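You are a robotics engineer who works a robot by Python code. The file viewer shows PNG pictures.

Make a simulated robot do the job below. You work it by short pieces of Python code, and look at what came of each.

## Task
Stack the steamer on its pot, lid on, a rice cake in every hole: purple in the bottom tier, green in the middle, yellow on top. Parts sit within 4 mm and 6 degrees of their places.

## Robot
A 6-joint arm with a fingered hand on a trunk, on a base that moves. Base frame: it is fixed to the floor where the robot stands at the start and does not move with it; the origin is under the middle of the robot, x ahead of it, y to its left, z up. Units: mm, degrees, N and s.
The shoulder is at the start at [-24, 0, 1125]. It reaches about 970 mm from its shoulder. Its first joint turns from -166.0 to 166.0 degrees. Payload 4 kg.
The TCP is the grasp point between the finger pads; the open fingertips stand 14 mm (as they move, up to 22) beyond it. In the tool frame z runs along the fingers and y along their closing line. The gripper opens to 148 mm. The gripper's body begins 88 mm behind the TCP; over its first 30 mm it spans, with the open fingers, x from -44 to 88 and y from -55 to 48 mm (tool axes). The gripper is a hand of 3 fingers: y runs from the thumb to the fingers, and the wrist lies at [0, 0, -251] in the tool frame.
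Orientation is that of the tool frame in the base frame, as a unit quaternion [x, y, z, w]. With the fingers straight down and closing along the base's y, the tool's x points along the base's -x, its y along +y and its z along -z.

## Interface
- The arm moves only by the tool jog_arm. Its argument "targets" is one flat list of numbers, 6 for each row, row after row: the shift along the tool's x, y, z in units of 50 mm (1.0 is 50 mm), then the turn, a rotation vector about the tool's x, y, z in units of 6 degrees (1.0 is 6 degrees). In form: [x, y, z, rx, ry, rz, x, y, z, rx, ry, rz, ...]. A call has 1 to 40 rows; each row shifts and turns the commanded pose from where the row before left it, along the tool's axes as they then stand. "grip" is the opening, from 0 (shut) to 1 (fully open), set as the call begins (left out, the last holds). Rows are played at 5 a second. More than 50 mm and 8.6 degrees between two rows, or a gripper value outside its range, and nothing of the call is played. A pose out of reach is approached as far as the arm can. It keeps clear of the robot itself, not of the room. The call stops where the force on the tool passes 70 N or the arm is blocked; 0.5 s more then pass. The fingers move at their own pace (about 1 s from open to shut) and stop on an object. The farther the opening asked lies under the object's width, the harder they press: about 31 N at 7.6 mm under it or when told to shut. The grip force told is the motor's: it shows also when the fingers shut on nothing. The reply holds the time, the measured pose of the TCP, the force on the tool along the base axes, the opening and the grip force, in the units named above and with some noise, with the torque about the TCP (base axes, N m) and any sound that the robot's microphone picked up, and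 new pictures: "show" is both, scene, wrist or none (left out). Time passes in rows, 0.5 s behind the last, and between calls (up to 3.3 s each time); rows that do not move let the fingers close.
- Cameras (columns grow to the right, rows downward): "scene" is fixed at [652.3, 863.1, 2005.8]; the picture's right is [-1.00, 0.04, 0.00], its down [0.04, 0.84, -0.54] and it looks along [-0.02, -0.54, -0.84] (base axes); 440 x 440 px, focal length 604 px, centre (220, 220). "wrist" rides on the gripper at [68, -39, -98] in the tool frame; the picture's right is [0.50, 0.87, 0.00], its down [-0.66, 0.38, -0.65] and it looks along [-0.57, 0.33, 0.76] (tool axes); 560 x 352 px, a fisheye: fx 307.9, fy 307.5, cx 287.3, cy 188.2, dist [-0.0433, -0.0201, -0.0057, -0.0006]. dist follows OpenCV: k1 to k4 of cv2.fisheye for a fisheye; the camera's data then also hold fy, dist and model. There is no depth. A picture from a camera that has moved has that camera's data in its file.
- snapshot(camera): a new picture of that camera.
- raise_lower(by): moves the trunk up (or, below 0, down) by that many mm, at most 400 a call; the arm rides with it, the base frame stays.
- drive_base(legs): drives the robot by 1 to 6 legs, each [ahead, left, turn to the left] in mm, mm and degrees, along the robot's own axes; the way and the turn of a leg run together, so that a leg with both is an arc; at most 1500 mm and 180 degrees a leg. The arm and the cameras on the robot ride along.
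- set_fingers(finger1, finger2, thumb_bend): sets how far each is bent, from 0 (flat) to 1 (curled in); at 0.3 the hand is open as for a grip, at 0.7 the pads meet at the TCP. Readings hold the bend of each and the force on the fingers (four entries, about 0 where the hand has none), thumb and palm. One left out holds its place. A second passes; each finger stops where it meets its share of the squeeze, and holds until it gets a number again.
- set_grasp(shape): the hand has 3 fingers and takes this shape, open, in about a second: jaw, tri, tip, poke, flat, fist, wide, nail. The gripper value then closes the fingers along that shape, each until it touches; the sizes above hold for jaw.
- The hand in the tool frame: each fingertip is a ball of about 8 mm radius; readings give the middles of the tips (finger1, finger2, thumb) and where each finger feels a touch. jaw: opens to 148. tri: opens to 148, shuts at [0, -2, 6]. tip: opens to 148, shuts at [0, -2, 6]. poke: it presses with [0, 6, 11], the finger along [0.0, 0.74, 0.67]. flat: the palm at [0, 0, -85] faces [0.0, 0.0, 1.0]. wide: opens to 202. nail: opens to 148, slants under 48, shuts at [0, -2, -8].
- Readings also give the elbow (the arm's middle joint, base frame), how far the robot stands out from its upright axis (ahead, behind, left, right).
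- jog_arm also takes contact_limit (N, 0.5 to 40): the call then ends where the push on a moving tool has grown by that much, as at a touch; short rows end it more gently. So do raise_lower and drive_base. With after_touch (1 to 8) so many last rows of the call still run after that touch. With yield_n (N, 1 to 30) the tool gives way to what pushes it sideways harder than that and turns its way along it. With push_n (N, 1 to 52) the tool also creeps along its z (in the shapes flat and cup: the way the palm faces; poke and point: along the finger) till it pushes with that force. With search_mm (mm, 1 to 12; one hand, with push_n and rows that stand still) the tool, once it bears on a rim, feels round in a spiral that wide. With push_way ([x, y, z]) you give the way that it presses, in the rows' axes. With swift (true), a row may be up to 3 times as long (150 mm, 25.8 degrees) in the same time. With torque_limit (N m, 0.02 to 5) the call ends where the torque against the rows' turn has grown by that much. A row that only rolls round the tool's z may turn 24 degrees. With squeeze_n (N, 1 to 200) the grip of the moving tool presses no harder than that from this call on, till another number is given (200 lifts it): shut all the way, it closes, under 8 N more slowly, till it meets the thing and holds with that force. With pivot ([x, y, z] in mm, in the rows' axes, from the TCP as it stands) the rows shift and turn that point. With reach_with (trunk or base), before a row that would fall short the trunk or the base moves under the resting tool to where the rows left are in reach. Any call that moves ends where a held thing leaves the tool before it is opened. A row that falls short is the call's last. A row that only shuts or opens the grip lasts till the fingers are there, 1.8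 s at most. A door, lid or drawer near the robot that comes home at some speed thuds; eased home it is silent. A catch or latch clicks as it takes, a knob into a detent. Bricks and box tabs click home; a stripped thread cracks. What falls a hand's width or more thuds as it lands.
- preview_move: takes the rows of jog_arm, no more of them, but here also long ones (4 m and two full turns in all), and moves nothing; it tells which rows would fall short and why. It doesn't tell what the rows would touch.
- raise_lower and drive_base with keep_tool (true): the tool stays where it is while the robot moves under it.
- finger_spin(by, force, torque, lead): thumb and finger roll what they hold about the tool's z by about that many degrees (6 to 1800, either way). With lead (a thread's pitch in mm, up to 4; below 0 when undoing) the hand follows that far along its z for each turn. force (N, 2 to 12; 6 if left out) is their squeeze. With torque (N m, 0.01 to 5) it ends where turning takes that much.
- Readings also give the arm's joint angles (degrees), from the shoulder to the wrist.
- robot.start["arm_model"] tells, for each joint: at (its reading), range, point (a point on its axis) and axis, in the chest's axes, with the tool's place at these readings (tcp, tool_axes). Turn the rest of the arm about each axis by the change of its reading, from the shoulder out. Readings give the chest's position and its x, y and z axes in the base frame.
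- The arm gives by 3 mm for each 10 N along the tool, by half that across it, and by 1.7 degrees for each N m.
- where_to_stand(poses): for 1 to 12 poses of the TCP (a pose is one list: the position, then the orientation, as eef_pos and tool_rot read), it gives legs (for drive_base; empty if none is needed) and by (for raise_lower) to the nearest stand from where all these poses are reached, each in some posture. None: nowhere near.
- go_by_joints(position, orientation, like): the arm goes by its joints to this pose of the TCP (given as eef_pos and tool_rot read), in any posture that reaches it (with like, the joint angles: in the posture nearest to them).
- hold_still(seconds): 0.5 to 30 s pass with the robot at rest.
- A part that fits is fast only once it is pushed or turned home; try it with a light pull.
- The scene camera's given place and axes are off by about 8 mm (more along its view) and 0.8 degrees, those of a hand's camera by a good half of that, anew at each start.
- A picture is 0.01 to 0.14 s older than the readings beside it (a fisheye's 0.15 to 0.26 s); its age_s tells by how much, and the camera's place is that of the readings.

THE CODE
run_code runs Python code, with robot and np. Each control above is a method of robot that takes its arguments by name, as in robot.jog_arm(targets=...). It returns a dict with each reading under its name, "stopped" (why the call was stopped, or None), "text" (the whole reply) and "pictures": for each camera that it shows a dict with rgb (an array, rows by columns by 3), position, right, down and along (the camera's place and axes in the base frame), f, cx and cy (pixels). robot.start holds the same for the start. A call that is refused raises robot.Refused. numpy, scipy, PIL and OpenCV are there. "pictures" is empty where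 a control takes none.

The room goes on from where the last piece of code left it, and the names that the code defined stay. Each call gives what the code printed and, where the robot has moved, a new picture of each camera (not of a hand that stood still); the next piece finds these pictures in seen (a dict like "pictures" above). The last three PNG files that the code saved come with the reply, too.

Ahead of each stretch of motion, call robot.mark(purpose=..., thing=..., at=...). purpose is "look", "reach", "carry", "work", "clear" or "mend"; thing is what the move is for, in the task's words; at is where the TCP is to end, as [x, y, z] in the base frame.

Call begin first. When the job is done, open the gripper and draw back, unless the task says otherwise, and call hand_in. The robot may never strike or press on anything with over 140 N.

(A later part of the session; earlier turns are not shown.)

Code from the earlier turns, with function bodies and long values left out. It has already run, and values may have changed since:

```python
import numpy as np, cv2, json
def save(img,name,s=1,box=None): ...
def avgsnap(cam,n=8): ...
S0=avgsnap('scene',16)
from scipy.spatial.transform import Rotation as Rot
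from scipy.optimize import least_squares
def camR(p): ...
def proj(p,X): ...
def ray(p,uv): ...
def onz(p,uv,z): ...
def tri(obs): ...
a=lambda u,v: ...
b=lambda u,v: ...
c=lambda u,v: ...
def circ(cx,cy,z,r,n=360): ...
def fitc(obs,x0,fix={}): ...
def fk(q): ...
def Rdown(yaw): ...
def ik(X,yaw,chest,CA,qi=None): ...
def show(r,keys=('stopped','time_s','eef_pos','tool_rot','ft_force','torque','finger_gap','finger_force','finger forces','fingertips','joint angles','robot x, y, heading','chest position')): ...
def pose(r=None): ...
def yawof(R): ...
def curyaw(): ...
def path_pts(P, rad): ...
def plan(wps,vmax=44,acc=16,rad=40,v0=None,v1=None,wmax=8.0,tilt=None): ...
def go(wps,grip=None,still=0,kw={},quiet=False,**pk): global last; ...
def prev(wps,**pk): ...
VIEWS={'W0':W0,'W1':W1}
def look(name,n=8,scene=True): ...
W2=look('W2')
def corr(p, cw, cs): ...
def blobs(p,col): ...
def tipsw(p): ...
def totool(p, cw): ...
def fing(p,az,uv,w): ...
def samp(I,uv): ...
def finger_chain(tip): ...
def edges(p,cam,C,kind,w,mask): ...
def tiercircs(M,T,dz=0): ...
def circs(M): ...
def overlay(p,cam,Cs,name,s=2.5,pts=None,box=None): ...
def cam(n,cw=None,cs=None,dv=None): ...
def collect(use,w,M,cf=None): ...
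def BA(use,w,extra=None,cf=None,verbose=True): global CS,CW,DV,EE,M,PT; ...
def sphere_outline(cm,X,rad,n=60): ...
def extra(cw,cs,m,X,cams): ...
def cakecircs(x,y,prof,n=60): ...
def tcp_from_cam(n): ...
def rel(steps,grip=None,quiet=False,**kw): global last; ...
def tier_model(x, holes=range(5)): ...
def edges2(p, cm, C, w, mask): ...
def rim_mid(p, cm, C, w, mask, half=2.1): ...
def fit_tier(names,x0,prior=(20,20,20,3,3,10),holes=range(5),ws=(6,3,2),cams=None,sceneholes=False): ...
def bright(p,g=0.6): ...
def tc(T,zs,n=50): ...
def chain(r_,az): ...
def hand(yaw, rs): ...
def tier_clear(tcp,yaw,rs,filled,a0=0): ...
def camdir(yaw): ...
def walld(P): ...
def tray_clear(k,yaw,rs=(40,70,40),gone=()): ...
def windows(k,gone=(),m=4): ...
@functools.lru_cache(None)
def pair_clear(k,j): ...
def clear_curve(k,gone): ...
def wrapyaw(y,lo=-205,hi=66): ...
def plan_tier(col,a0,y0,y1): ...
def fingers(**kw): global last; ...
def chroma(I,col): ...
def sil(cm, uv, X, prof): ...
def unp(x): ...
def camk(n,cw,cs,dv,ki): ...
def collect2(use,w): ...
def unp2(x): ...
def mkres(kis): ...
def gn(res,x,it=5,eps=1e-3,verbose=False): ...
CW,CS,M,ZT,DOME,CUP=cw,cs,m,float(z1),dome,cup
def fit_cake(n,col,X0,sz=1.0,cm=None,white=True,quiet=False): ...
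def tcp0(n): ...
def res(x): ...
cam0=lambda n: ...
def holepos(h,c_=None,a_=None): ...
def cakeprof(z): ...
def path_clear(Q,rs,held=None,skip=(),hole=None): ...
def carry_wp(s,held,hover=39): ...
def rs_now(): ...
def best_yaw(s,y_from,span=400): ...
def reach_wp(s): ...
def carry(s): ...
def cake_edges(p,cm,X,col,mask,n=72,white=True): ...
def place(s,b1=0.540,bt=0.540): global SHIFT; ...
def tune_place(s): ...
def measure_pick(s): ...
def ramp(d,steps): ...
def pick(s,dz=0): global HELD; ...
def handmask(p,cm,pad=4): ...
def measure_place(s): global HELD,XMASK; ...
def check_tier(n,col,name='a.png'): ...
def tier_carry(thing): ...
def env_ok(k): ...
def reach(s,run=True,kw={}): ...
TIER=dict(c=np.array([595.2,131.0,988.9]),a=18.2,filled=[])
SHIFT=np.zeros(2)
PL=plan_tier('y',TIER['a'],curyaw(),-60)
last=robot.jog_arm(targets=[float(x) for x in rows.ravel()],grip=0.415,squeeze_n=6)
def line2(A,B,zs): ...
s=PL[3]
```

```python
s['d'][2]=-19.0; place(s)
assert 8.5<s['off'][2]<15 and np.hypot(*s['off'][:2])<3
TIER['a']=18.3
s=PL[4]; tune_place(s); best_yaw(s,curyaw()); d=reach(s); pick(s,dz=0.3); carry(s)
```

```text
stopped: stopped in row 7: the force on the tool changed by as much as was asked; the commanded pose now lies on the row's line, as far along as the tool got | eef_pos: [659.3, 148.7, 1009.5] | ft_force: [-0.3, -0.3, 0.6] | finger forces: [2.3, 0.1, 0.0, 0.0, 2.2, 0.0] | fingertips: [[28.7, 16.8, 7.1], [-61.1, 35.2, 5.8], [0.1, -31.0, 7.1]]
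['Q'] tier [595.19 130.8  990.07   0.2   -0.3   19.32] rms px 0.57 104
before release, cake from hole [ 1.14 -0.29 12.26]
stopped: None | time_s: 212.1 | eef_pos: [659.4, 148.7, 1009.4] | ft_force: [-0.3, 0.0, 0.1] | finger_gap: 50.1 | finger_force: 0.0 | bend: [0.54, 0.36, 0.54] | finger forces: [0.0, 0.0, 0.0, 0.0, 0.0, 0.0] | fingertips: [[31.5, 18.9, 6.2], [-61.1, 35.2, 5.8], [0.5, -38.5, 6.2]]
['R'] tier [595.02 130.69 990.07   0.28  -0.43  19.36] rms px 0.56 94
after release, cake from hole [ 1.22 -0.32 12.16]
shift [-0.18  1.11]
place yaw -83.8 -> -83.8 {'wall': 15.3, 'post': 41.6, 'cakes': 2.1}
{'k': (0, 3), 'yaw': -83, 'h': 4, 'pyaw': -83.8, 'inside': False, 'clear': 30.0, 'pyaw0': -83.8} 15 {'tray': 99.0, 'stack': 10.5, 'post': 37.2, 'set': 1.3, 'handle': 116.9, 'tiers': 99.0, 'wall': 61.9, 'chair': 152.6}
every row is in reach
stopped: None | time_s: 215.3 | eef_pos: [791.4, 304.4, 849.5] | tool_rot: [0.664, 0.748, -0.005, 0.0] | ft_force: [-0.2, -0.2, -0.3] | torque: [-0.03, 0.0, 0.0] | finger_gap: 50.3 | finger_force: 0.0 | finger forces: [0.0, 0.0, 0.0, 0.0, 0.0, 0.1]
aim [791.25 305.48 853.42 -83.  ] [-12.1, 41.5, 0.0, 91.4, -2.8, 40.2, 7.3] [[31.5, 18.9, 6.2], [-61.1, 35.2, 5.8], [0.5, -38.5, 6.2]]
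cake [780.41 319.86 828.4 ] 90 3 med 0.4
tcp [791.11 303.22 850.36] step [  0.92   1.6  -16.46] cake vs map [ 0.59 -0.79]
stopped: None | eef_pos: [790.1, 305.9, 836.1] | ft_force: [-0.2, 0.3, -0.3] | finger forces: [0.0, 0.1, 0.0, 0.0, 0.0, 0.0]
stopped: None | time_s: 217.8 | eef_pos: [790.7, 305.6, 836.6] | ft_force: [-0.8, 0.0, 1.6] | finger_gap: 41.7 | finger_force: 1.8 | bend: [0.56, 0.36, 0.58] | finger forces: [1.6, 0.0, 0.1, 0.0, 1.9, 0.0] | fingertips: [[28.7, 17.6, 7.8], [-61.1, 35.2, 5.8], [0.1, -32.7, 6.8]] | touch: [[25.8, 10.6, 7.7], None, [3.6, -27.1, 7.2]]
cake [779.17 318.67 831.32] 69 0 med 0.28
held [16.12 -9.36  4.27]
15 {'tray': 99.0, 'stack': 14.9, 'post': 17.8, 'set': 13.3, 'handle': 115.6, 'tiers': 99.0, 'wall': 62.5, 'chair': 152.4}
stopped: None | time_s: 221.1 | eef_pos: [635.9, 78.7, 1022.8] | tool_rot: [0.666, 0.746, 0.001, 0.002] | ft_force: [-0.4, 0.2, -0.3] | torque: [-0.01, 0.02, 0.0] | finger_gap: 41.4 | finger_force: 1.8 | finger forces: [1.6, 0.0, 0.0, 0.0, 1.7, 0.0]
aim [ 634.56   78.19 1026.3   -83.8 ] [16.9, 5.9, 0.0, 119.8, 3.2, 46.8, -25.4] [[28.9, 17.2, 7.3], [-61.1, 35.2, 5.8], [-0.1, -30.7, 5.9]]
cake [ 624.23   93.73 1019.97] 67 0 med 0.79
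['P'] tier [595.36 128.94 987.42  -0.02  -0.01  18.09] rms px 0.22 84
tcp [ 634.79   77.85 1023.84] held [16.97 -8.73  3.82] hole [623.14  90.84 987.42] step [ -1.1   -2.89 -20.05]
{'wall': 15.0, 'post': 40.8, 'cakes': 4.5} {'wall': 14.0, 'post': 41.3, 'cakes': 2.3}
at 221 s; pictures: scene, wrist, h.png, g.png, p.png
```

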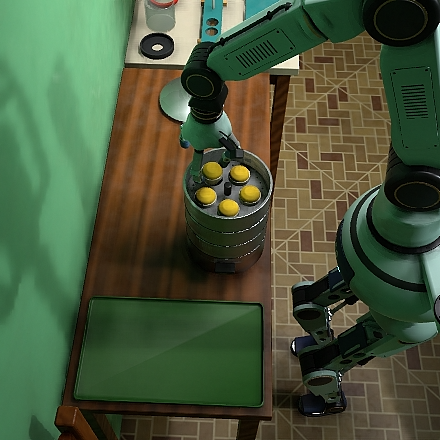

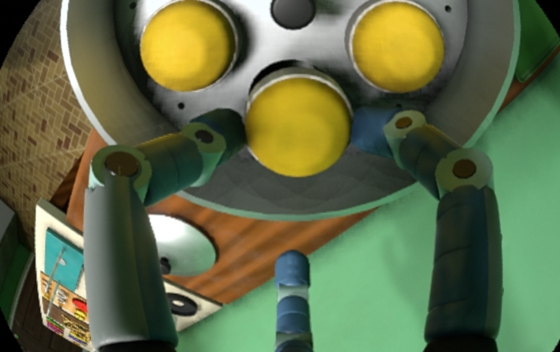

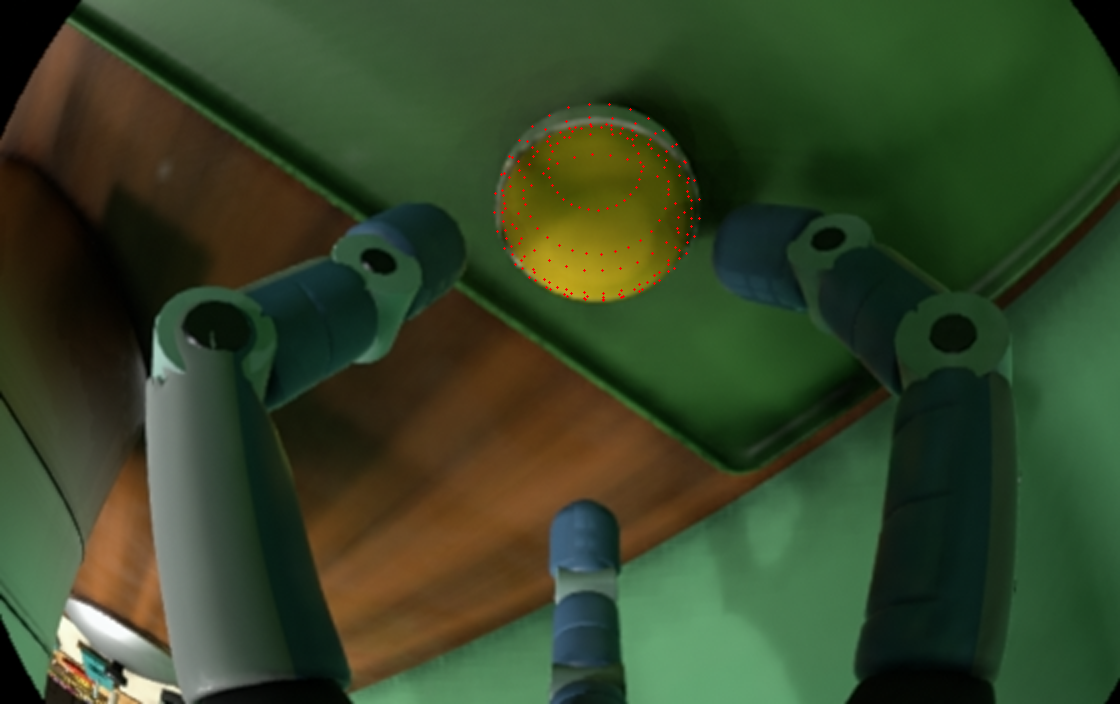

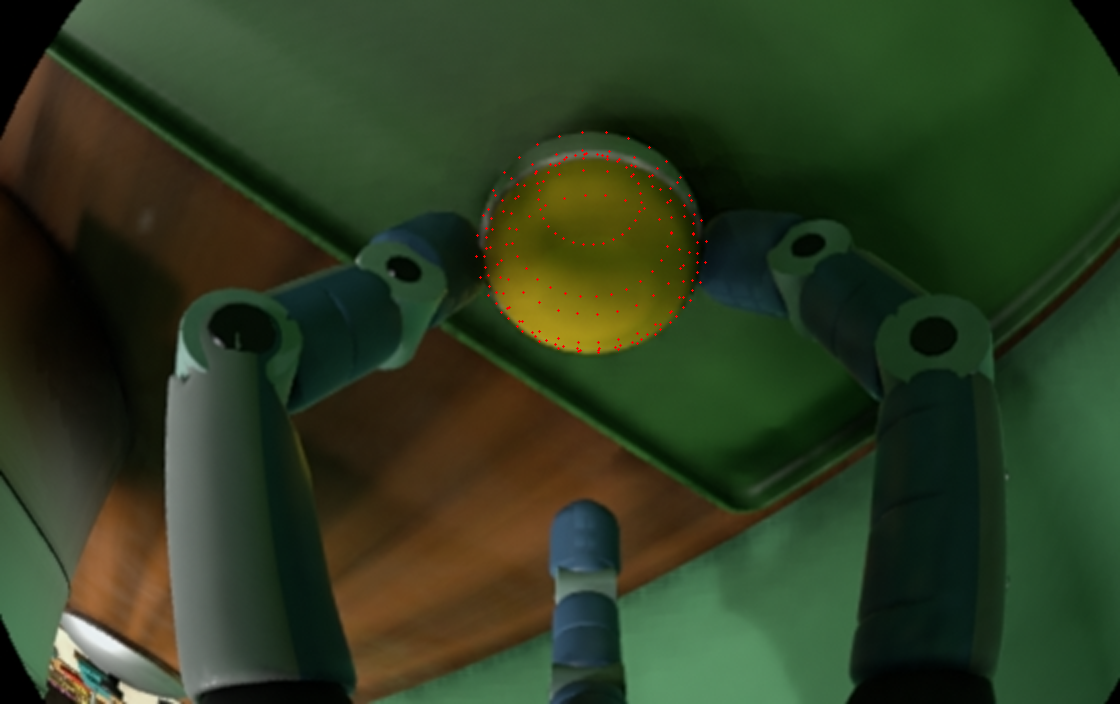

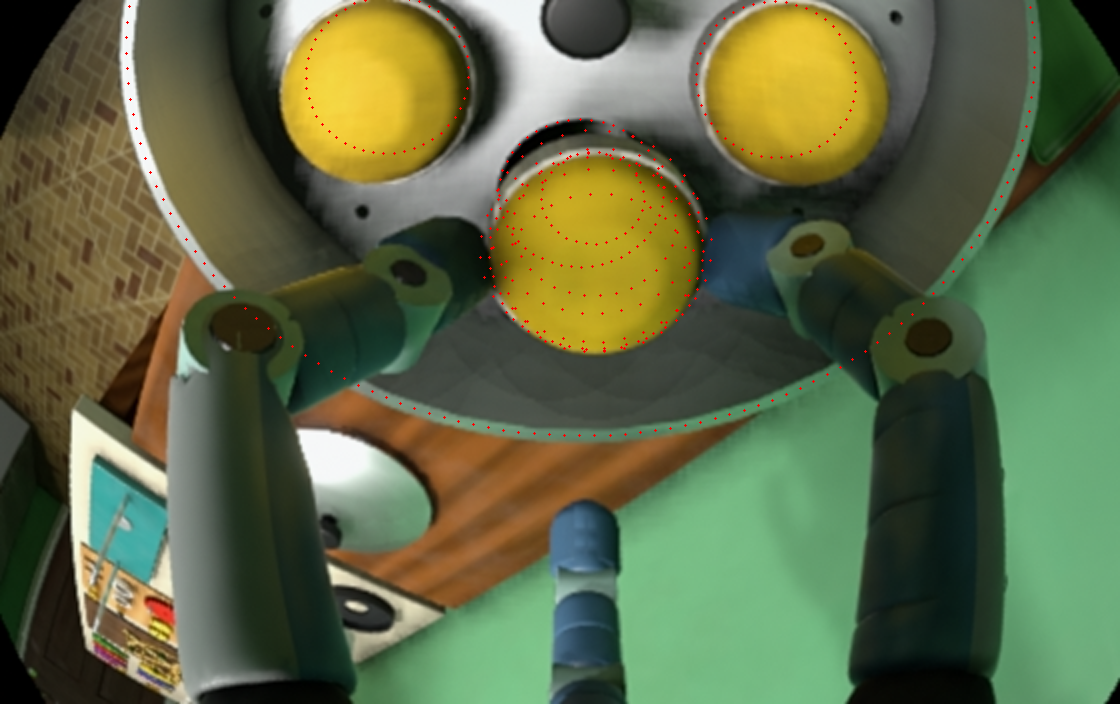

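```python
s['d']=np.array([-1.2,-2.6,-19.5]); place(s,0.543,0.546)
assert 8.5<s['off'][2]<15 and np.hypot(*s['off'][:2])<3
print('knob',tri([(cam('S0'),a(560,126)),(cam('W2'),c(161,123))]))
print('lid',fitc([(cam('S0'),[a(398,195),a(726,195),a(565,75),a(560,313)]),(cam('W2'),[c(103,130),c(237,257),c(377,70),c(150,215),c(320,215)]),(cam('W3'),[c(160,350),c(88,511),c(60,72)])],[664,-320,812,88]))
save(bright(W2,.6)['rgb'],'a.png',7,(30,0,165,110)); save(bright(S0,.6)['rgb'],'b.png',12,(150,65,235,130))
```

```text
stopped: stopped in row 7: the force on the tool changed by as much as was asked; the commanded pose now lies on the row's line, as far along as the tool got | eef_pos: [633.8, 76.7, 1007.3] | ft_force: [0.2, -0.2, 0.2] | finger forces: [1.0, 0.1, 0.1, 0.0, 0.6, 0.0] | fingertips: [[28.3, 16.8, 8.2], [-61.1, 35.2, 5.8], [0.6, -34.2, 7.4]]
['Q'] tier [596.51 128.39 989.82  -0.02   0.03  18.3 ] rms px 0.16 54
before release, cake from hole [-0.74 -0.27 12.91]
stopped: None | time_s: 223.9 | eef_pos: [633.8, 76.7, 1007.3] | ft_force: [0.1, -0.1, -1.7] | finger_gap: 49.4 | finger_force: 0.5 | bend: [0.54, 0.36, 0.55] | finger forces: [0.1, 0.0, 0.0, 0.1, 0.0, 0.0] | fingertips: [[32.5, 17.6, 7.7], [-61.1, 35.2, 5.8], [-0.5, -38.4, 6.7]]
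['R'] tier [596.74 128.49 989.88  -0.03   0.1   18.3 ] rms px 0.19 56
after release, cake from hole [-1.14 -0.2  12.34]
shift [0.51 0.38]
knob (array([ 662.09, -322.  ,  853.11]), [np.float64(0.39364486715952346), np.float64(0.3936448671594862)])
lid (array([ 661.7 , -321.45,  806.37,   88.76]), np.float64(1.4602138364848114))
at 224 s; pictures: scene, wrist, r.png, a.png, b.png
```

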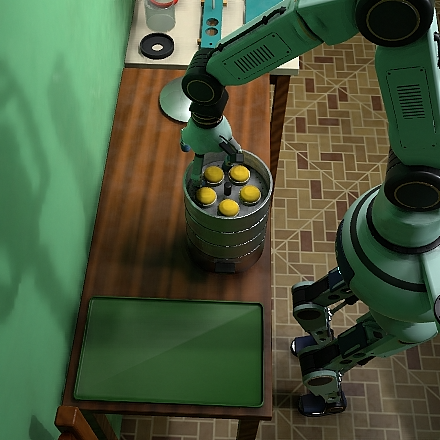

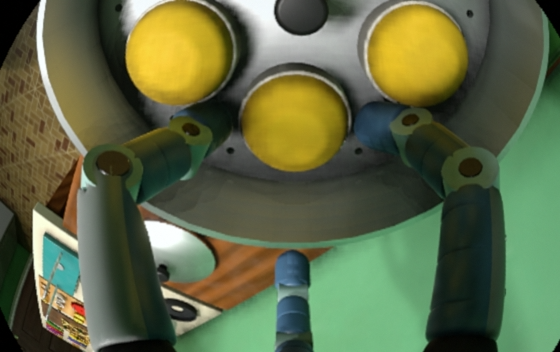

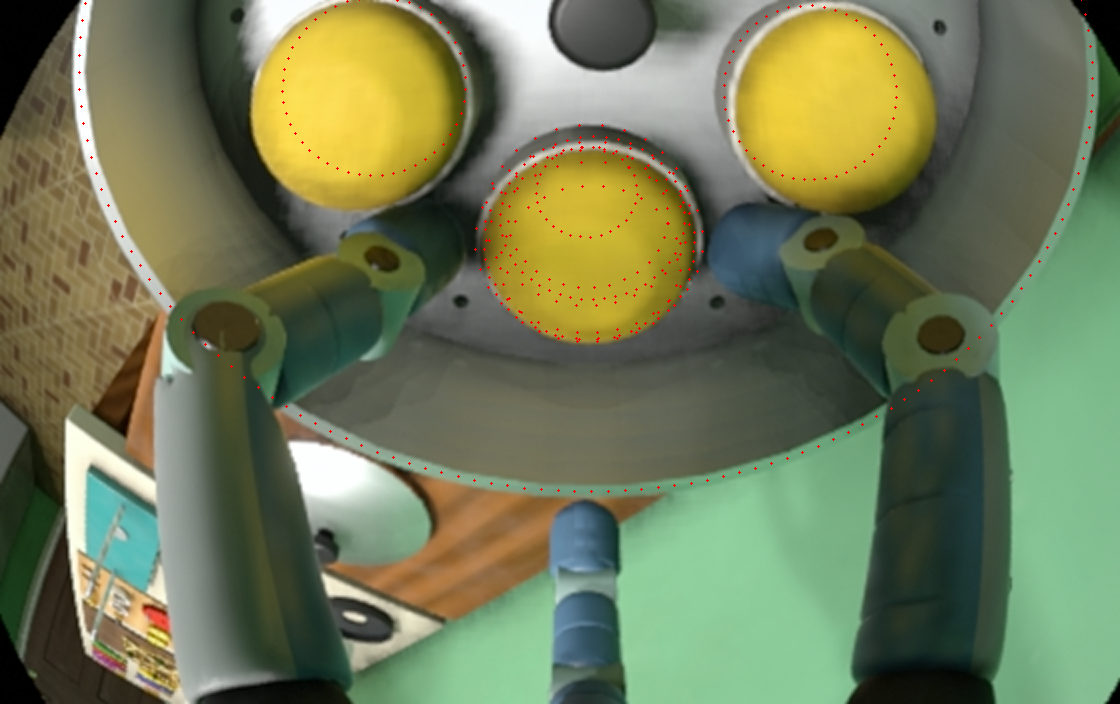

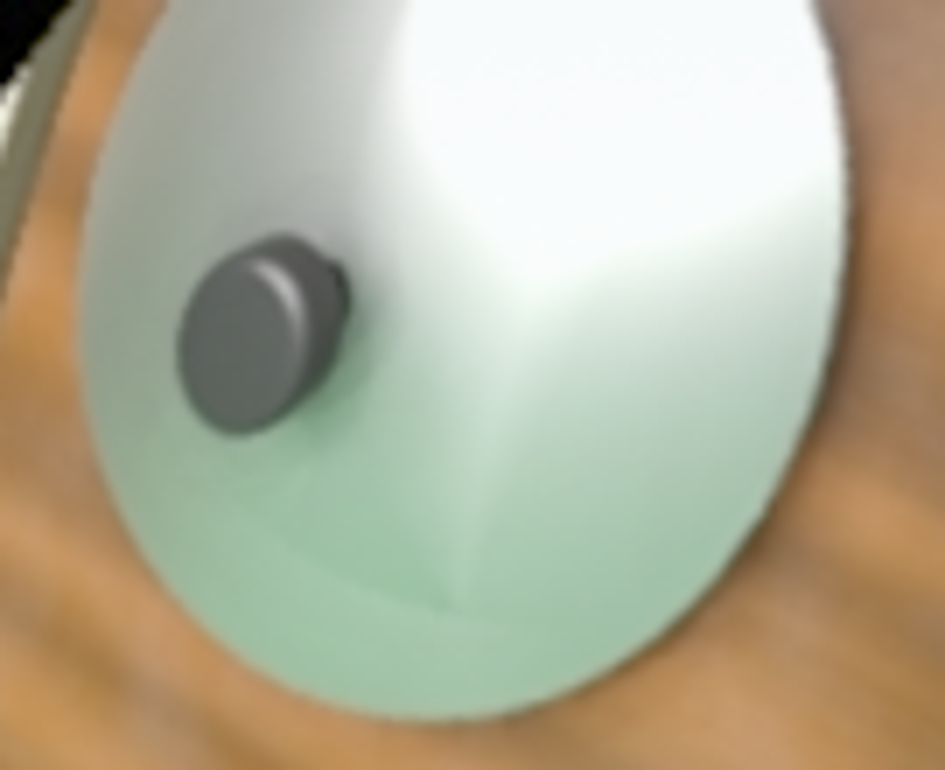

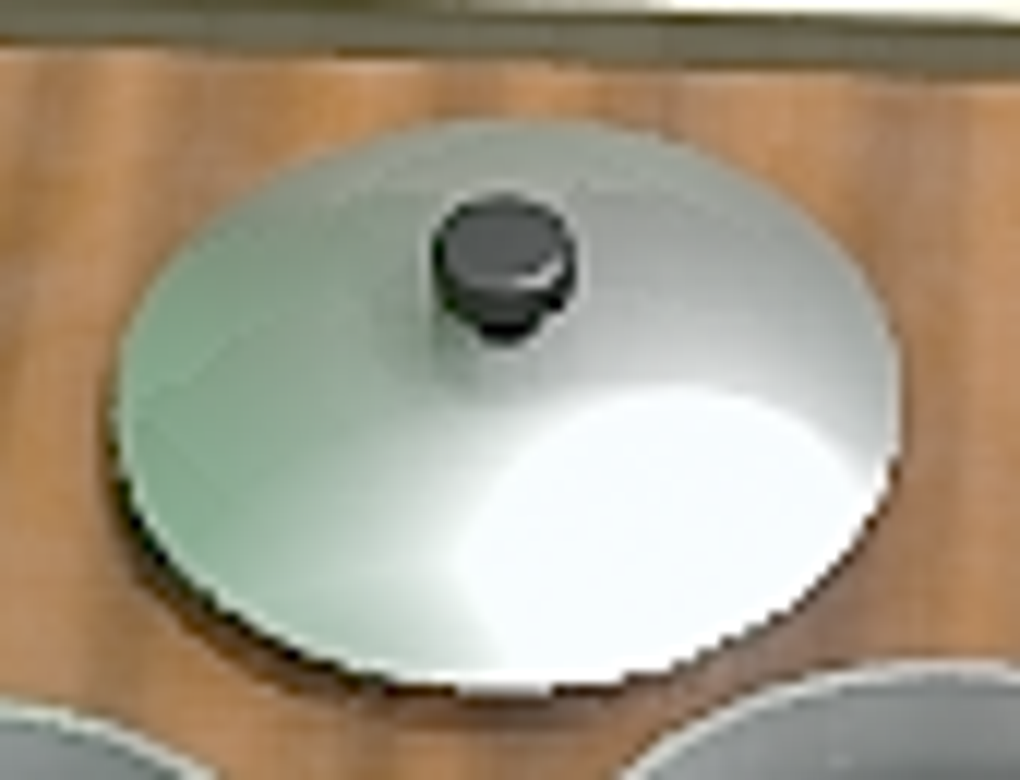

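```python
kn=[circ(662,-321.8,z,r_,30) for z,r_ in [(853.2,15),(843,15.5),(831,8)]]
overlay(bright(W2,.6),cam('W2'),kn,'b.png',12,box=(45,20,100,75))
p0=pose()[0]+np.r_[SHIFT,0]; y0=curyaw()
robot.mark(purpose='clear',thing='yellow rice cake',at=[p0[0],p0[1],1060])
go([[p0[0],p0[1],p0[2]+6,y0],[p0[0],p0[1],1060,y0]],rad=0,v0=9,acc=12,v1=14)
LID=np.array([662.0,-321.8]); u=LID-p0[:2]
wp=[[p0[0]+0.28*u[0],p0[1]+0.28*u[1],1062,y0],[LID[0],LID[1],935,y0],[LID[0],LID[1],856,y0]]; pk=dict(rad=[(60,60),(90,45)],v0=14,v1=3,acc=12)
rows,Q=plan(wp,**pk); pc=path_clear(Q,(38,45,38)); print(pc); prev(wp,**pk); assert min(pc.values())>8
robot.mark(purpose='reach',thing='lid',at=wp[-1][:3])
go(wp,grip=0.35,still=1,**pk); print(last['fingertips'],last['joint angles'])
w=look('L',8); t,R=tcp0('L'); print('tcp',t)
overlay(bright(w,.7),cam0('L'),[circ(662,-321.8,z+1.8,r_,40) for z,r_ in [(853.2,15),(843,15.5),(831,8),(806.4,88.7)]],'c.png',2.5)
check_tier('SL','y')
```

```text
stopped: None | time_s: 225.2 | eef_pos: [635.4, 77.7, 1062.2] | tool_rot: [0.669, 0.743, 0.0, -0.002] | ft_force: [-0.1, -0.1, 0.2] | torque: [-0.04, 0.0, -0.02] | finger_gap: 50.2 | finger_force: 0.1 | finger forces: [0.0, 0.0, 0.0, 0.0, 0.0, 0.0]
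{'tray': 99.0, 'stack': 18.6, 'post': 56.1, 'set': 39.5, 'handle': 201.0, 'tiers': 99.0, 'wall': 137.6, 'chair': 379.6}
15 every row is in reach
fingertips at the last pose, as now bent (base frame): [[678.0, -290.0, 849.0], [705.0, -380.0, 849.0], [625.0, -328.0, 849.0]]
stopped: None | time_s: 228.4 | eef_pos: [662.9, -322.4, 853.9] | tool_rot: [0.666, 0.746, -0.001, -0.002] | ft_force: [0.1, 0.2, -0.6] | torque: [0.02, -0.01, 0.01] | finger_gap: 52.9 | finger_force: 0.0 | finger forces: [0.1, 0.0, 0.1, 0.1, 0.1, 0.1]
[[29.4, 16.5, 5.1], [-29.2, 16.8, 5.1], [-0.1, -33.9, 6.5]] [50.9, 57.9, 0.0, 60.8, 6.9, 56.9, -61.0]
tcp [ 663.17 -322.94  853.47]
['SL'] tier [594.98 131.07 989.3   -0.21  -0.28  18.3 ] rms px 0.35 162
0 [0.37 0.18]; 1 [ 1.2  -0.12]; 2 [ 0.6  -0.53]; 3 [ 1.1  -0.22]; 4 [-0.85 -0.35];
at 228 s; pictures: scene, wrist, b.png, c.png, a.png
```

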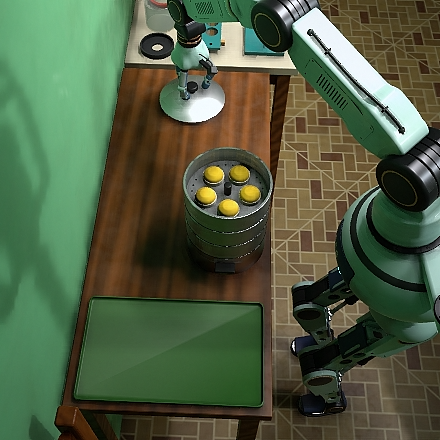

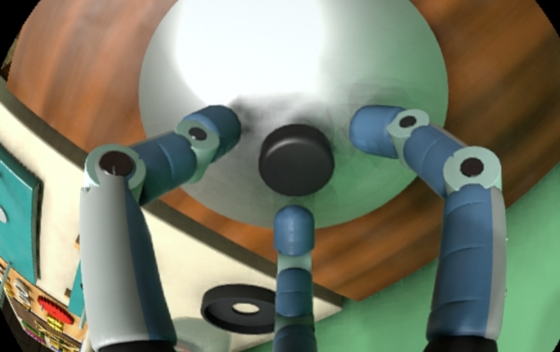

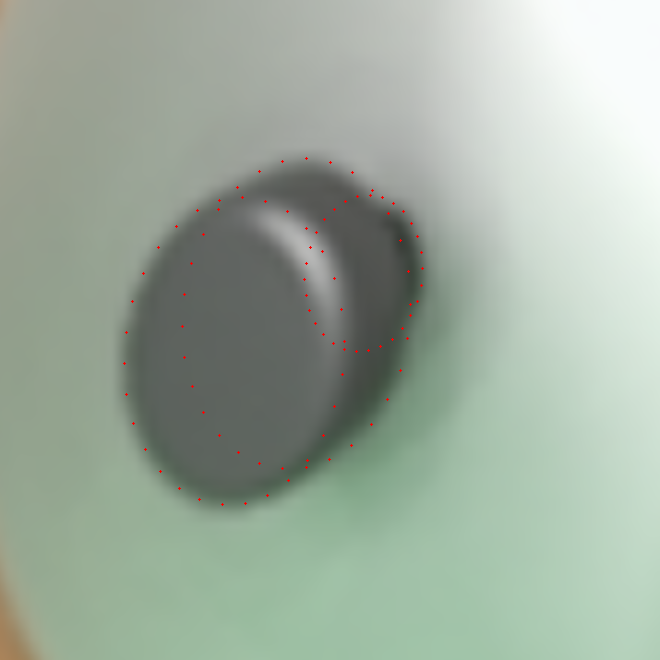

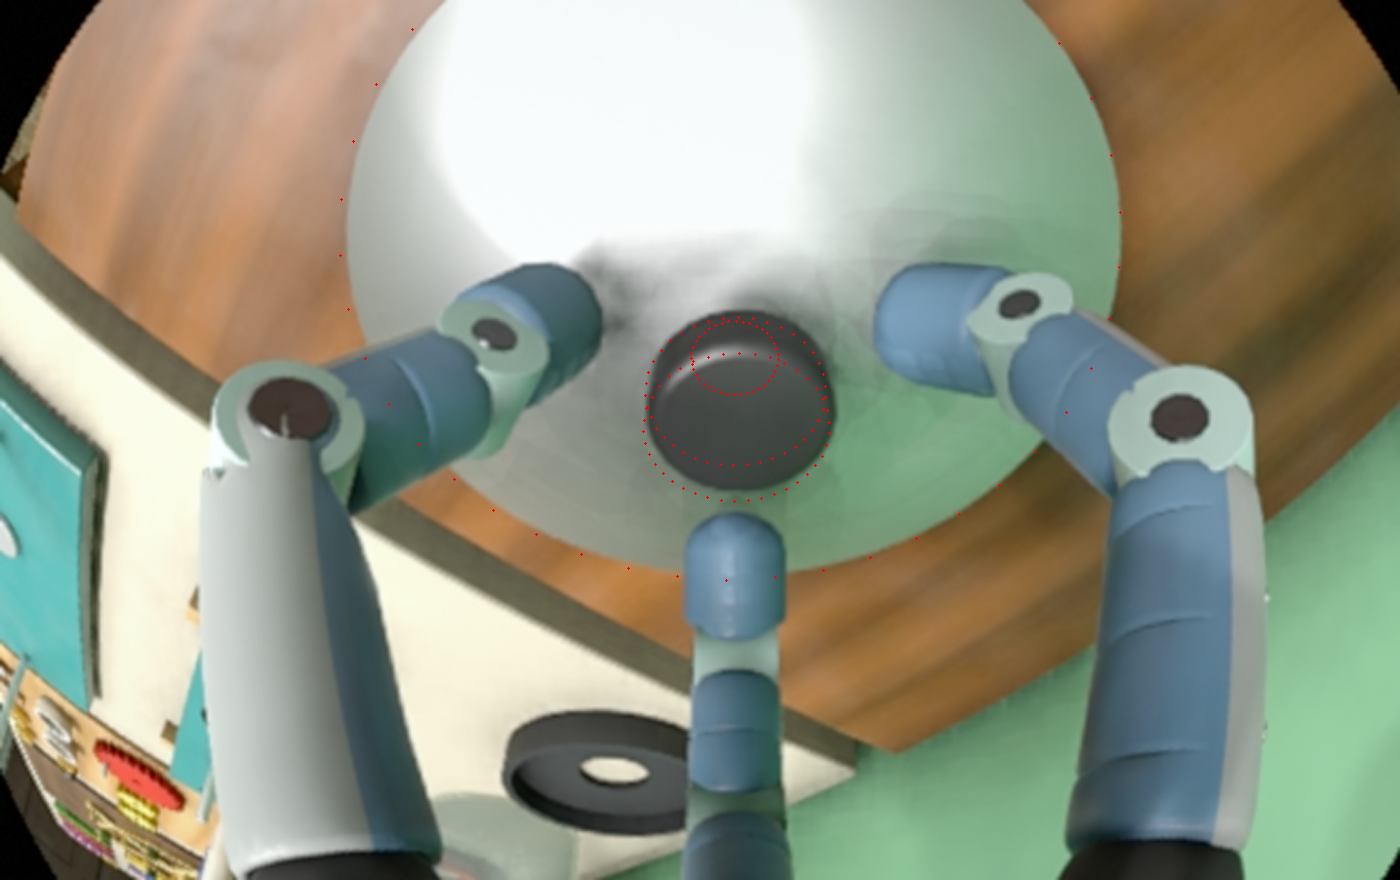

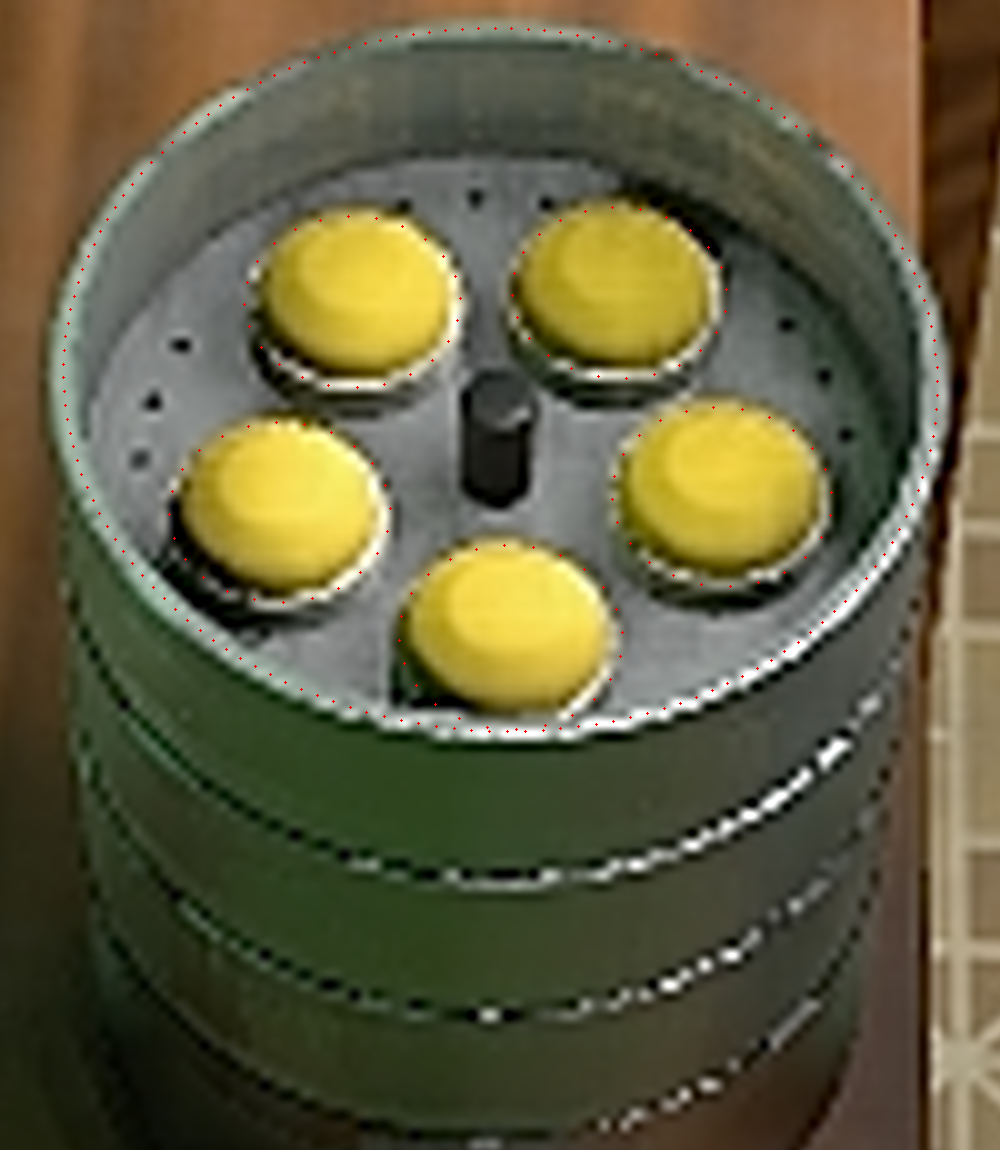

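```python
LR=88.5
def fit_lid(names,x0,prior,cams=None,knob=True):
    # x: centre of the lid's edge, tilts
    x=np.array(x0,float); x0=x.copy(); cams=cams or {n:(cam0(n) if VIEWS[n].get('model')=='fisheye' else cam(n)) for n in names}
    def mod(x):
        R=Rot.from_rotvec(np.radians([x[3],x[4],0])); return {'rim':R.apply(circ(0,0,0,LR,160))+x[:3],'top':R.apply(circ(0,0,46.3,15.2,48))+x[:3],'bot':R.apply(circ(0,0,36.5,15.4,48))+x[:3]}
    for w in (6,3,2):
        C=mod(x); E=[]
        for n in names:
            p=VIEWS[n]; fish=p.get('model')=='fisheye'; mk_=handmask(p,cams[n],3)
            for k,P in C.items():
                if k!='rim' and not(fish and knob): continue
                e=edges2(p,cams[n],P,w if fish else 2,mk_)
                if k!='rim':
                    v=(cams[n]['position']-P.mean(0))[:2]; v/=np.linalg.norm(v); side=(P-P.mean(0))[:,:2]@v/15.3
                    e=[t_ for t_ in e if (side[t_[0]]<-0.15 if k=='top' else side[t_[0]]>0.15)]
                if len(e)>3: E.append((n,k,np.array([t_[0] for t_ in e]),np.array([t_[1] for t_ in e]),np.array([t_[2] for t_ in e])))
        def res(x):
            C=mod(x); return np.concatenate([np.sum((proj(cams[n],C[k][idx])-uv)*N,1)/0.6 for n,k,idx,uv,N in E]+[(x-x0)/prior])
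        rr=least_squares(res,x,loss='soft_l1'); x=rr.x
    print(names,'lid',x,'med px',round(0.6*np.median(np.abs(rr.fun)),2),len(rr.fun)); return x,list(mod(x).values())
Lm,Cs=fit_lid(['L'],[662,-321.8,806.5,0,0],(5,5,3,.2,.2)); d=Lm[:2]-t[:2]; print(d,Lm[2]-t[2]); assert np.hypot(*d)<5
fit_lid(['S0'],Lm,(5,5,.05,.05,.05))
robot.mark(purpose='reach',thing='lid',at=[float(Lm[0]),float(Lm[1]),853.5])
rel([[d[0],d[1],0]]+[[0,0,0]]*5,grip=0,squeeze_n=15); print(last.get('touch'))
w=look('M',6); t,R=tcp0('M'); Lm,Cs=fit_lid(['M'],Lm,(5,5,3,2,2)); print(Lm[:3]-t); overlay(bright(w,.8),cam0('M'),Cs,'c.png',2)
```

```text
['L'] lid [ 662.62 -321.15  806.3    -0.27   -0.23] med px 0.23 126
[-0.55  1.79] -47.16126992920795
['S0'] lid [ 662.37 -321.91  806.31   -0.29   -0.22] med px 0.02 165
stopped: None | time_s: 230.1 | eef_pos: [661.4, -320.0, 855.7] | tool_rot: [0.666, 0.746, -0.001, -0.001] | ft_force: [0.3, 0.7, 0.0] | torque: [-0.01, 0.04, -0.03] | finger_gap: 28.0 | finger_force: 10.5 | finger forces: [8.9, 9.2, 0.0, 0.0, 9.7, 0.0] | fingertips: [[17.5, 10.4, 5.2], [-17.0, 10.6, 6.1], [0.2, -21.2, 5.3]]
[[14.1, 7.9, 6.0], [-13.0, 6.9, 6.4], [0.2, -15.7, 6.1]]
['M'] lid [ 662.11 -321.33  809.25   -0.37   -0.25] med px 0.22 98
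[ -0.49   0.34 -45.49]
at 230 s; pictures: scene, wrist, c.png
```

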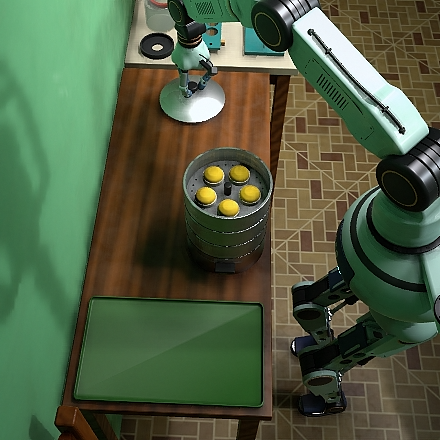

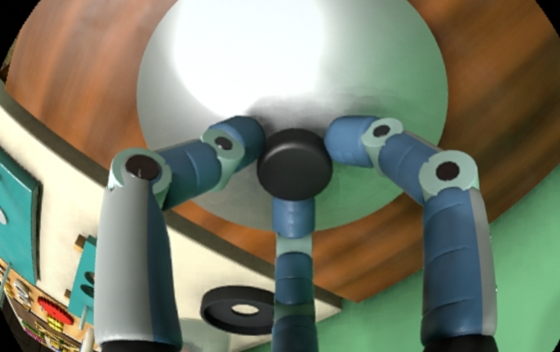

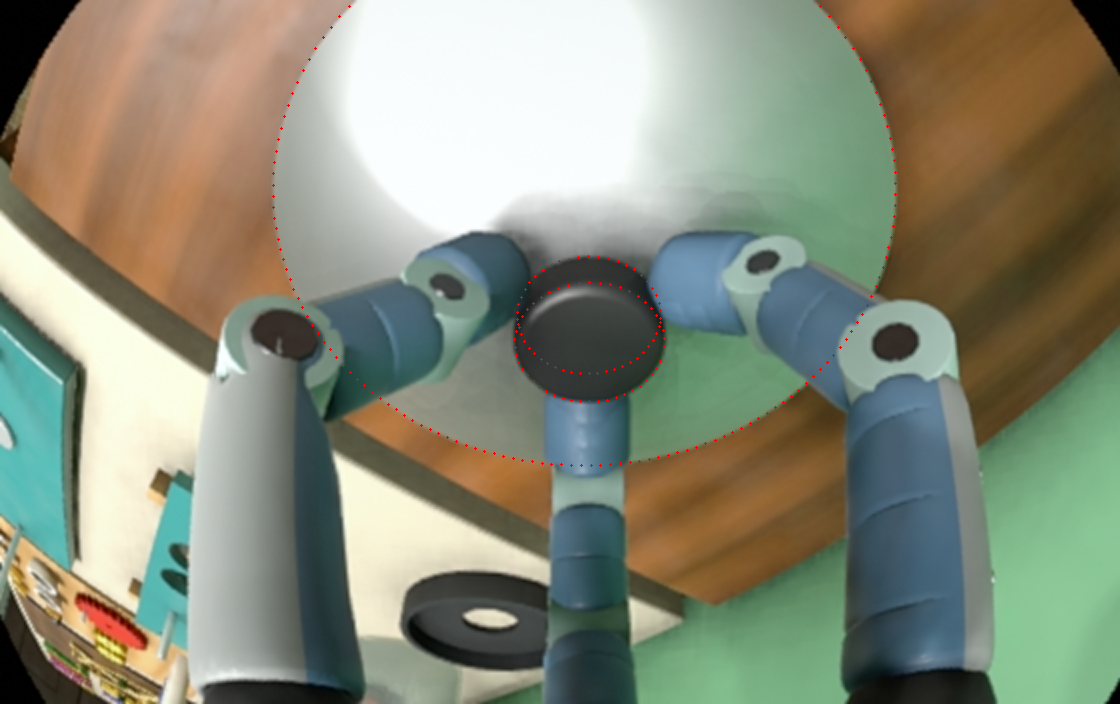

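```python
p0=pose()[0]; y0=curyaw(); c_=np.array([595.3,130.6]); zt=1112
wp=[[p0[0],p0[1],p0[2]+90,y0],[p0[0]+0.45*(c_[0]-p0[0]),p0[1]+0.45*(c_[1]-p0[1]),zt+2,y0],[c_[0],c_[1],zt,y0],[c_[0],c_[1],1094,y0]]; pk=dict(rad=[(50,70),(90,70),(40,16)],vmax=40,acc=10,v0=6,v1=3)
rows,Q=plan(wp,**pk); G_=np.c_[np.hypot(Q[:,0]-c_[0],Q[:,1]-c_[1])-178,Q[:,2]-55-1029.5]; print(G_.round(0).T); assert np.all((G_[:,0]>30)|(G_[:,1]>8))
prev(wp,**pk); robot.mark(purpose='carry',thing='lid',at=[float(v) for v in wp[-1][:3]])
go(wp,still=1,**pk); print('aim',np.array(wp[-1]),last['fingertips'])
w=look('N',8); t,R=tcp0('N'); Lm,Cs=fit_lid(['N'],np.r_[t+[-.5,.3,-45],0,0],(5,5,3,2,2)); print('tcp',t)
Ls,Cs2=fit_lid(['SN'],Lm,(10,10,.05,.3,.3))
overlay(bright(w,.8),cam0('N'),Cs,'c.png',2); overlay(bright(VIEWS['SN'],.8),cam('SN'),[Cs2[0],circ(594.98,131.07,1028.7,M['rr'],80)],'a.png',10,box=(178,125,278,250))
```

```text
[[ 277.  277.  277.  269.  249.  221.  192.  163.  134.  102.   68.   32.   -6.  -44.  -81. -119. -150. -171. -178. -178.]
 [-223. -208. -183. -151. -119.  -93.  -69.  -45.  -21.    0.   17.   27.   29.   29.   28.   28.   27.   22.   12.   10.]]
20 every row is in reach
fingertips at the last pose, as now bent (base frame): [[603.0, 148.0, 1088.0], [606.0, 113.0, 1087.0], [573.0, 126.0, 1088.0]]
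stopped: None | time_s: 234.4 | eef_pos: [595.6, 127.7, 1093.4] | tool_rot: [0.666, 0.746, -0.002, -0.001] | ft_force: [0.4, -0.1, -2.0] | torque: [0.02, -0.02, 0.0] | finger_gap: 28.1 | finger_force: 14.8 | finger forces: [11.9, 12.1, 0.0, 0.1, 13.4, 0.0]
aim [ 595.3   130.6  1094.    -83.51] [[18.3, 9.8, 5.2], [-16.8, 9.6, 5.9], [0.0, -20.7, 6.4]]
['N'] lid [ 595.55  128.79 1047.36   -0.55   -0.97] med px 0.13 82
tcp [ 595.54  128.44 1092.37]
['SN'] lid [ 595.96  129.97 1047.36   -0.64   -0.88] med px 0.24 109
at 234 s; pictures: scene, wrist, c.png, a.png
```

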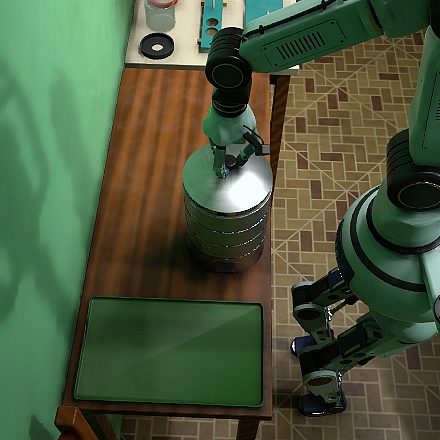

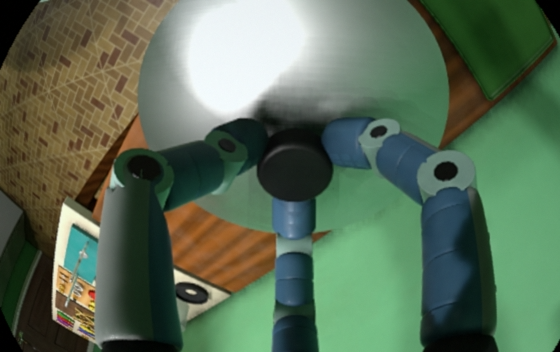

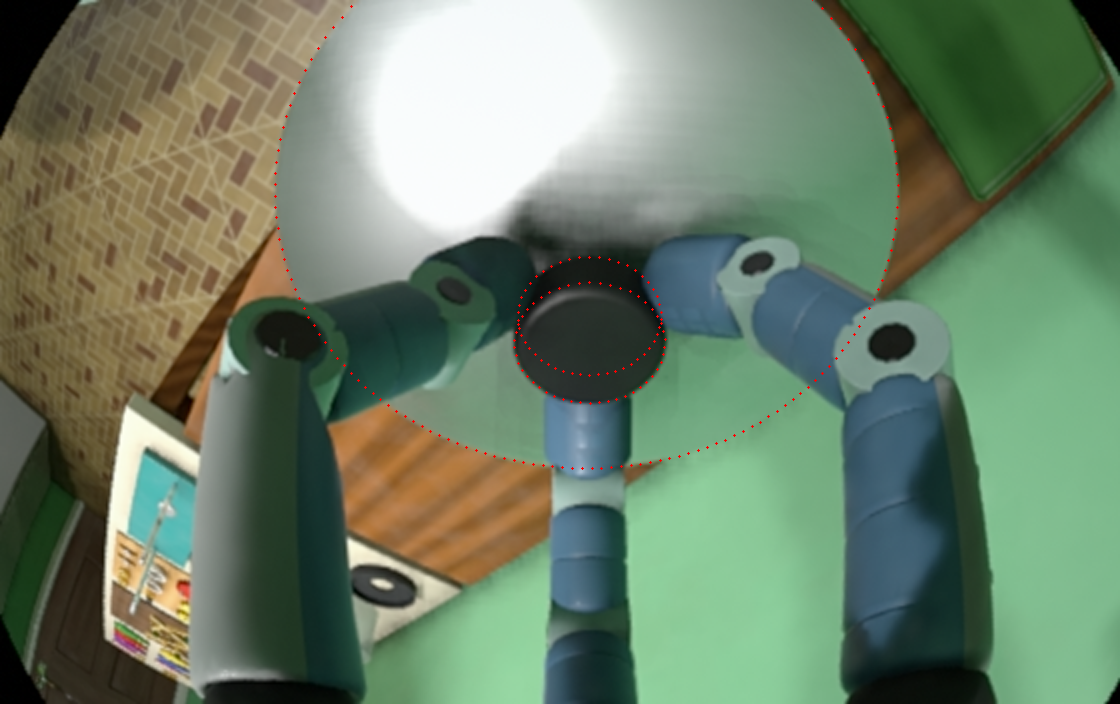

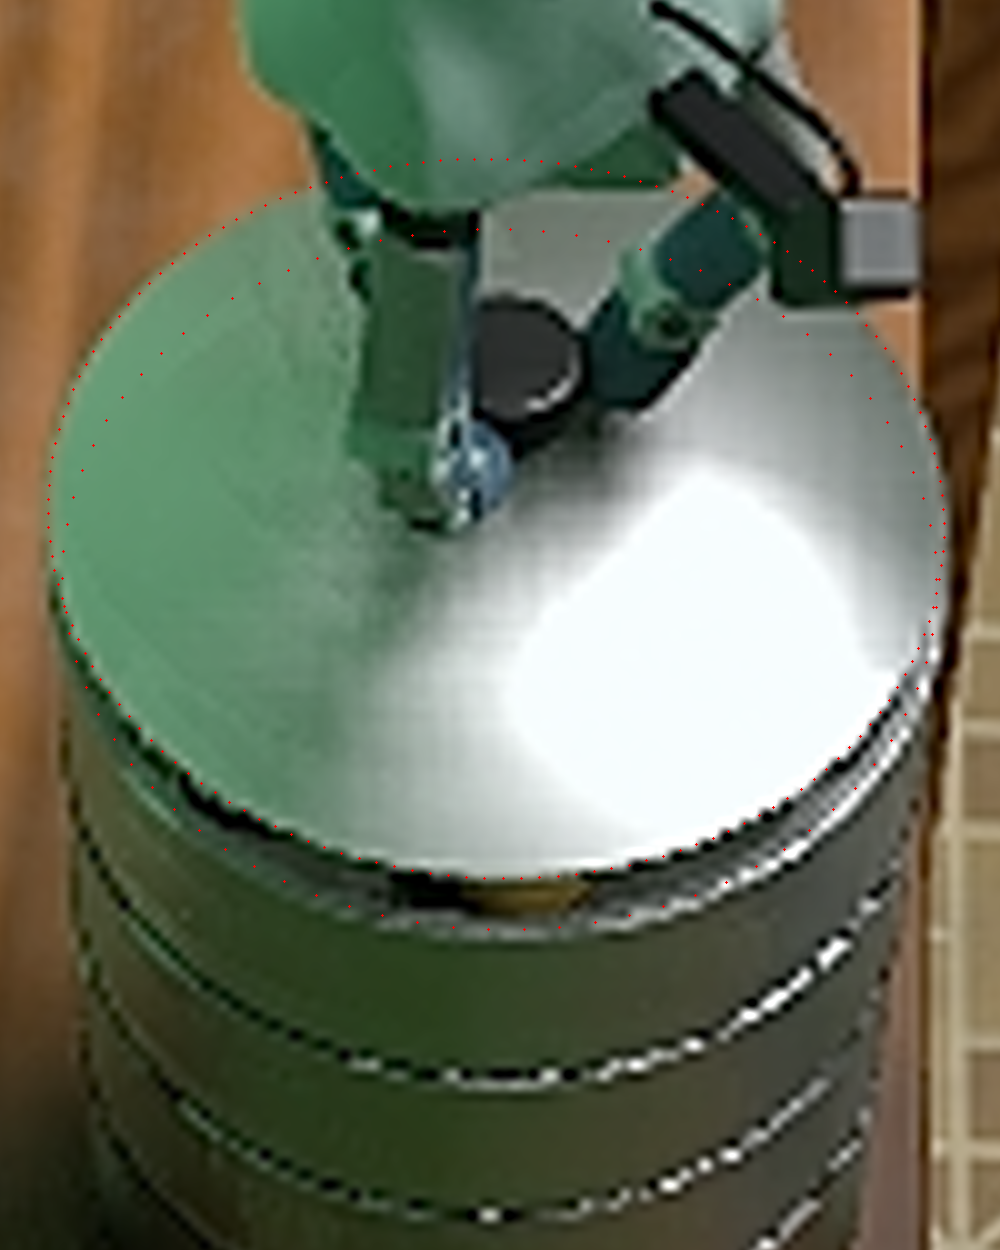

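```python
print(pose())
robot.mark(purpose='carry',thing='lid',at=[595,130,1075])
r=rel([[-0.7,1.4,-3.5],[0,0,-4.5],[0,0,-3]]+[[0,0,-2]]*2+[[0,0,-1.6]]*8,contact_limit=9)
print(last['text'])
look('X',8)
t=tcp0('X');print(t)
```

```text
(array([ 595.6,  127.7, 1093.4]), Rotation.from_matrix(array([[-0.11,  0.99, -0.  ],
                            [ 0.99,  0.11, -0.  ],
                            [-0.  , -0.  , -1.  ]])))
stopped: stopped in row 9: the force on the tool changed by as much as was asked; the commanded pose now lies on the row's line, as far along as the tool got | time_s: 236.8 | eef_pos: [593.7, 130.3, 1079.6] | tool_rot: [0.666, 0.746, -0.001, -0.002] | ft_force: [0.4, -0.6, 0.1] | torque: [-0.02, 0.01, -0.01] | finger_gap: 28.8 | finger_force: 14.7 | finger forces: [12.5, 13.1, 0.0, 0.1, 14.8, 0.1] | fingertips: [[18.2, 10.3, 5.7], [-17.5, 9.0, 4.7], [-0.4, -21.6, 5.4]]
time_s: 236.8
eef_pos: [593.7, 130.3, 1079.6]
tool_rot: [0.666, 0.746, -0.001, -0.002]
ft_force: [0.4, -0.6, 0.1]
torque: [-0.02, 0.01, -0.01]
finger_gap: 28.8
finger_force: 14.7
shape: jaw
bend: [0.63, 0.64, 0.62]
finger forces: [12.5, 13.1, 0.0, 0.1, 14.8, 0.1]
fingertips: [[18.2, 10.3, 5.7], [-17.5, 9.0, 4.7], [-0.4, -21.6, 5.4]]
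touch: [[13.6, 7.9, 6.6], [-13.5, 7.2, 5.3], [-0.1, -15.8, 6.1]]
joint angles: [10.5, -5.8, 0.0, 124.0, 1.7, 54.6, -17.9]
elbow: [300.9, 191.4, 1499.6]
joints allow a turn about the tool's z of: [190.0, -150.0]
trunk travel left (down, up): [-275.0, 42.0]
robot x, y, heading: [271.5, 188.8, 0.1]
stands out: [374.0, 278.0, 354.0, 260.0]
chest position: [219.1, 187.9, 1128.6]
chest axes: [[0.9912, 0.0, -0.1322], [0.0, 1.0, 0.0], [0.1322, 0.0, 0.9912]]
stopped in row 9: the force on the tool changed by as much as was asked; the commanded pose now lies on the row's line, as far along as the tool got
(array([ 594.38,  129.52, 1077.09]), Rotation.from_matrix(array([[-0.11,  0.99, -0.  ],
                            [ 0.99,  0.11,  0.  ],
                            [ 0.  , -0.  , -1.  ]])))
at 237 s; pictures: scene, wrist
```

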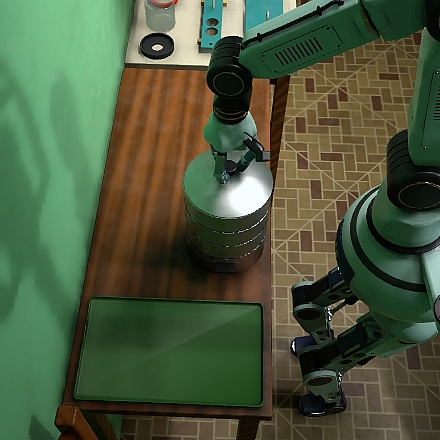

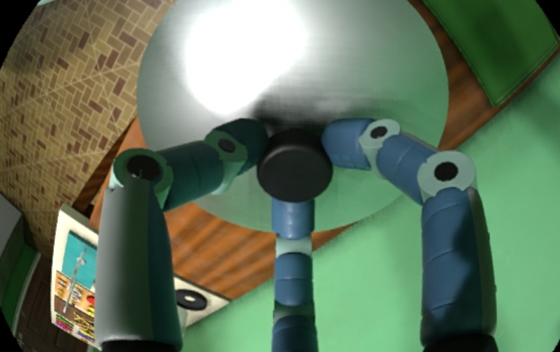

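```python
t=np.array(tcp0('X')[0])
x,c=fit_lid(['X'],np.r_[t+[0,0,-45],0,0],(5,5,3,2,2))
print('wrist',np.round(x,2))
Lm=x.copy()
x2,c2=fit_lid(['SX'],Lm,(10,10,.05,.3,.3))
print('scene',np.round(x2,2))
overlay(bright(VIEWS['SX'],.7),cam('SX'),[],'a.png',10,box=(178,125,278,275))
```

```text
['X'] lid [ 593.95  129.93 1032.32   -0.4    -0.31] med px 0.22 96
wrist [ 593.95  129.93 1032.32   -0.4    -0.31]
['SX'] lid [ 593.99  131.66 1032.32   -0.4    -0.61] med px 0.25 104
scene [ 593.99  131.66 1032.32   -0.4    -0.61]
at 237 s; pictures: a.png
```

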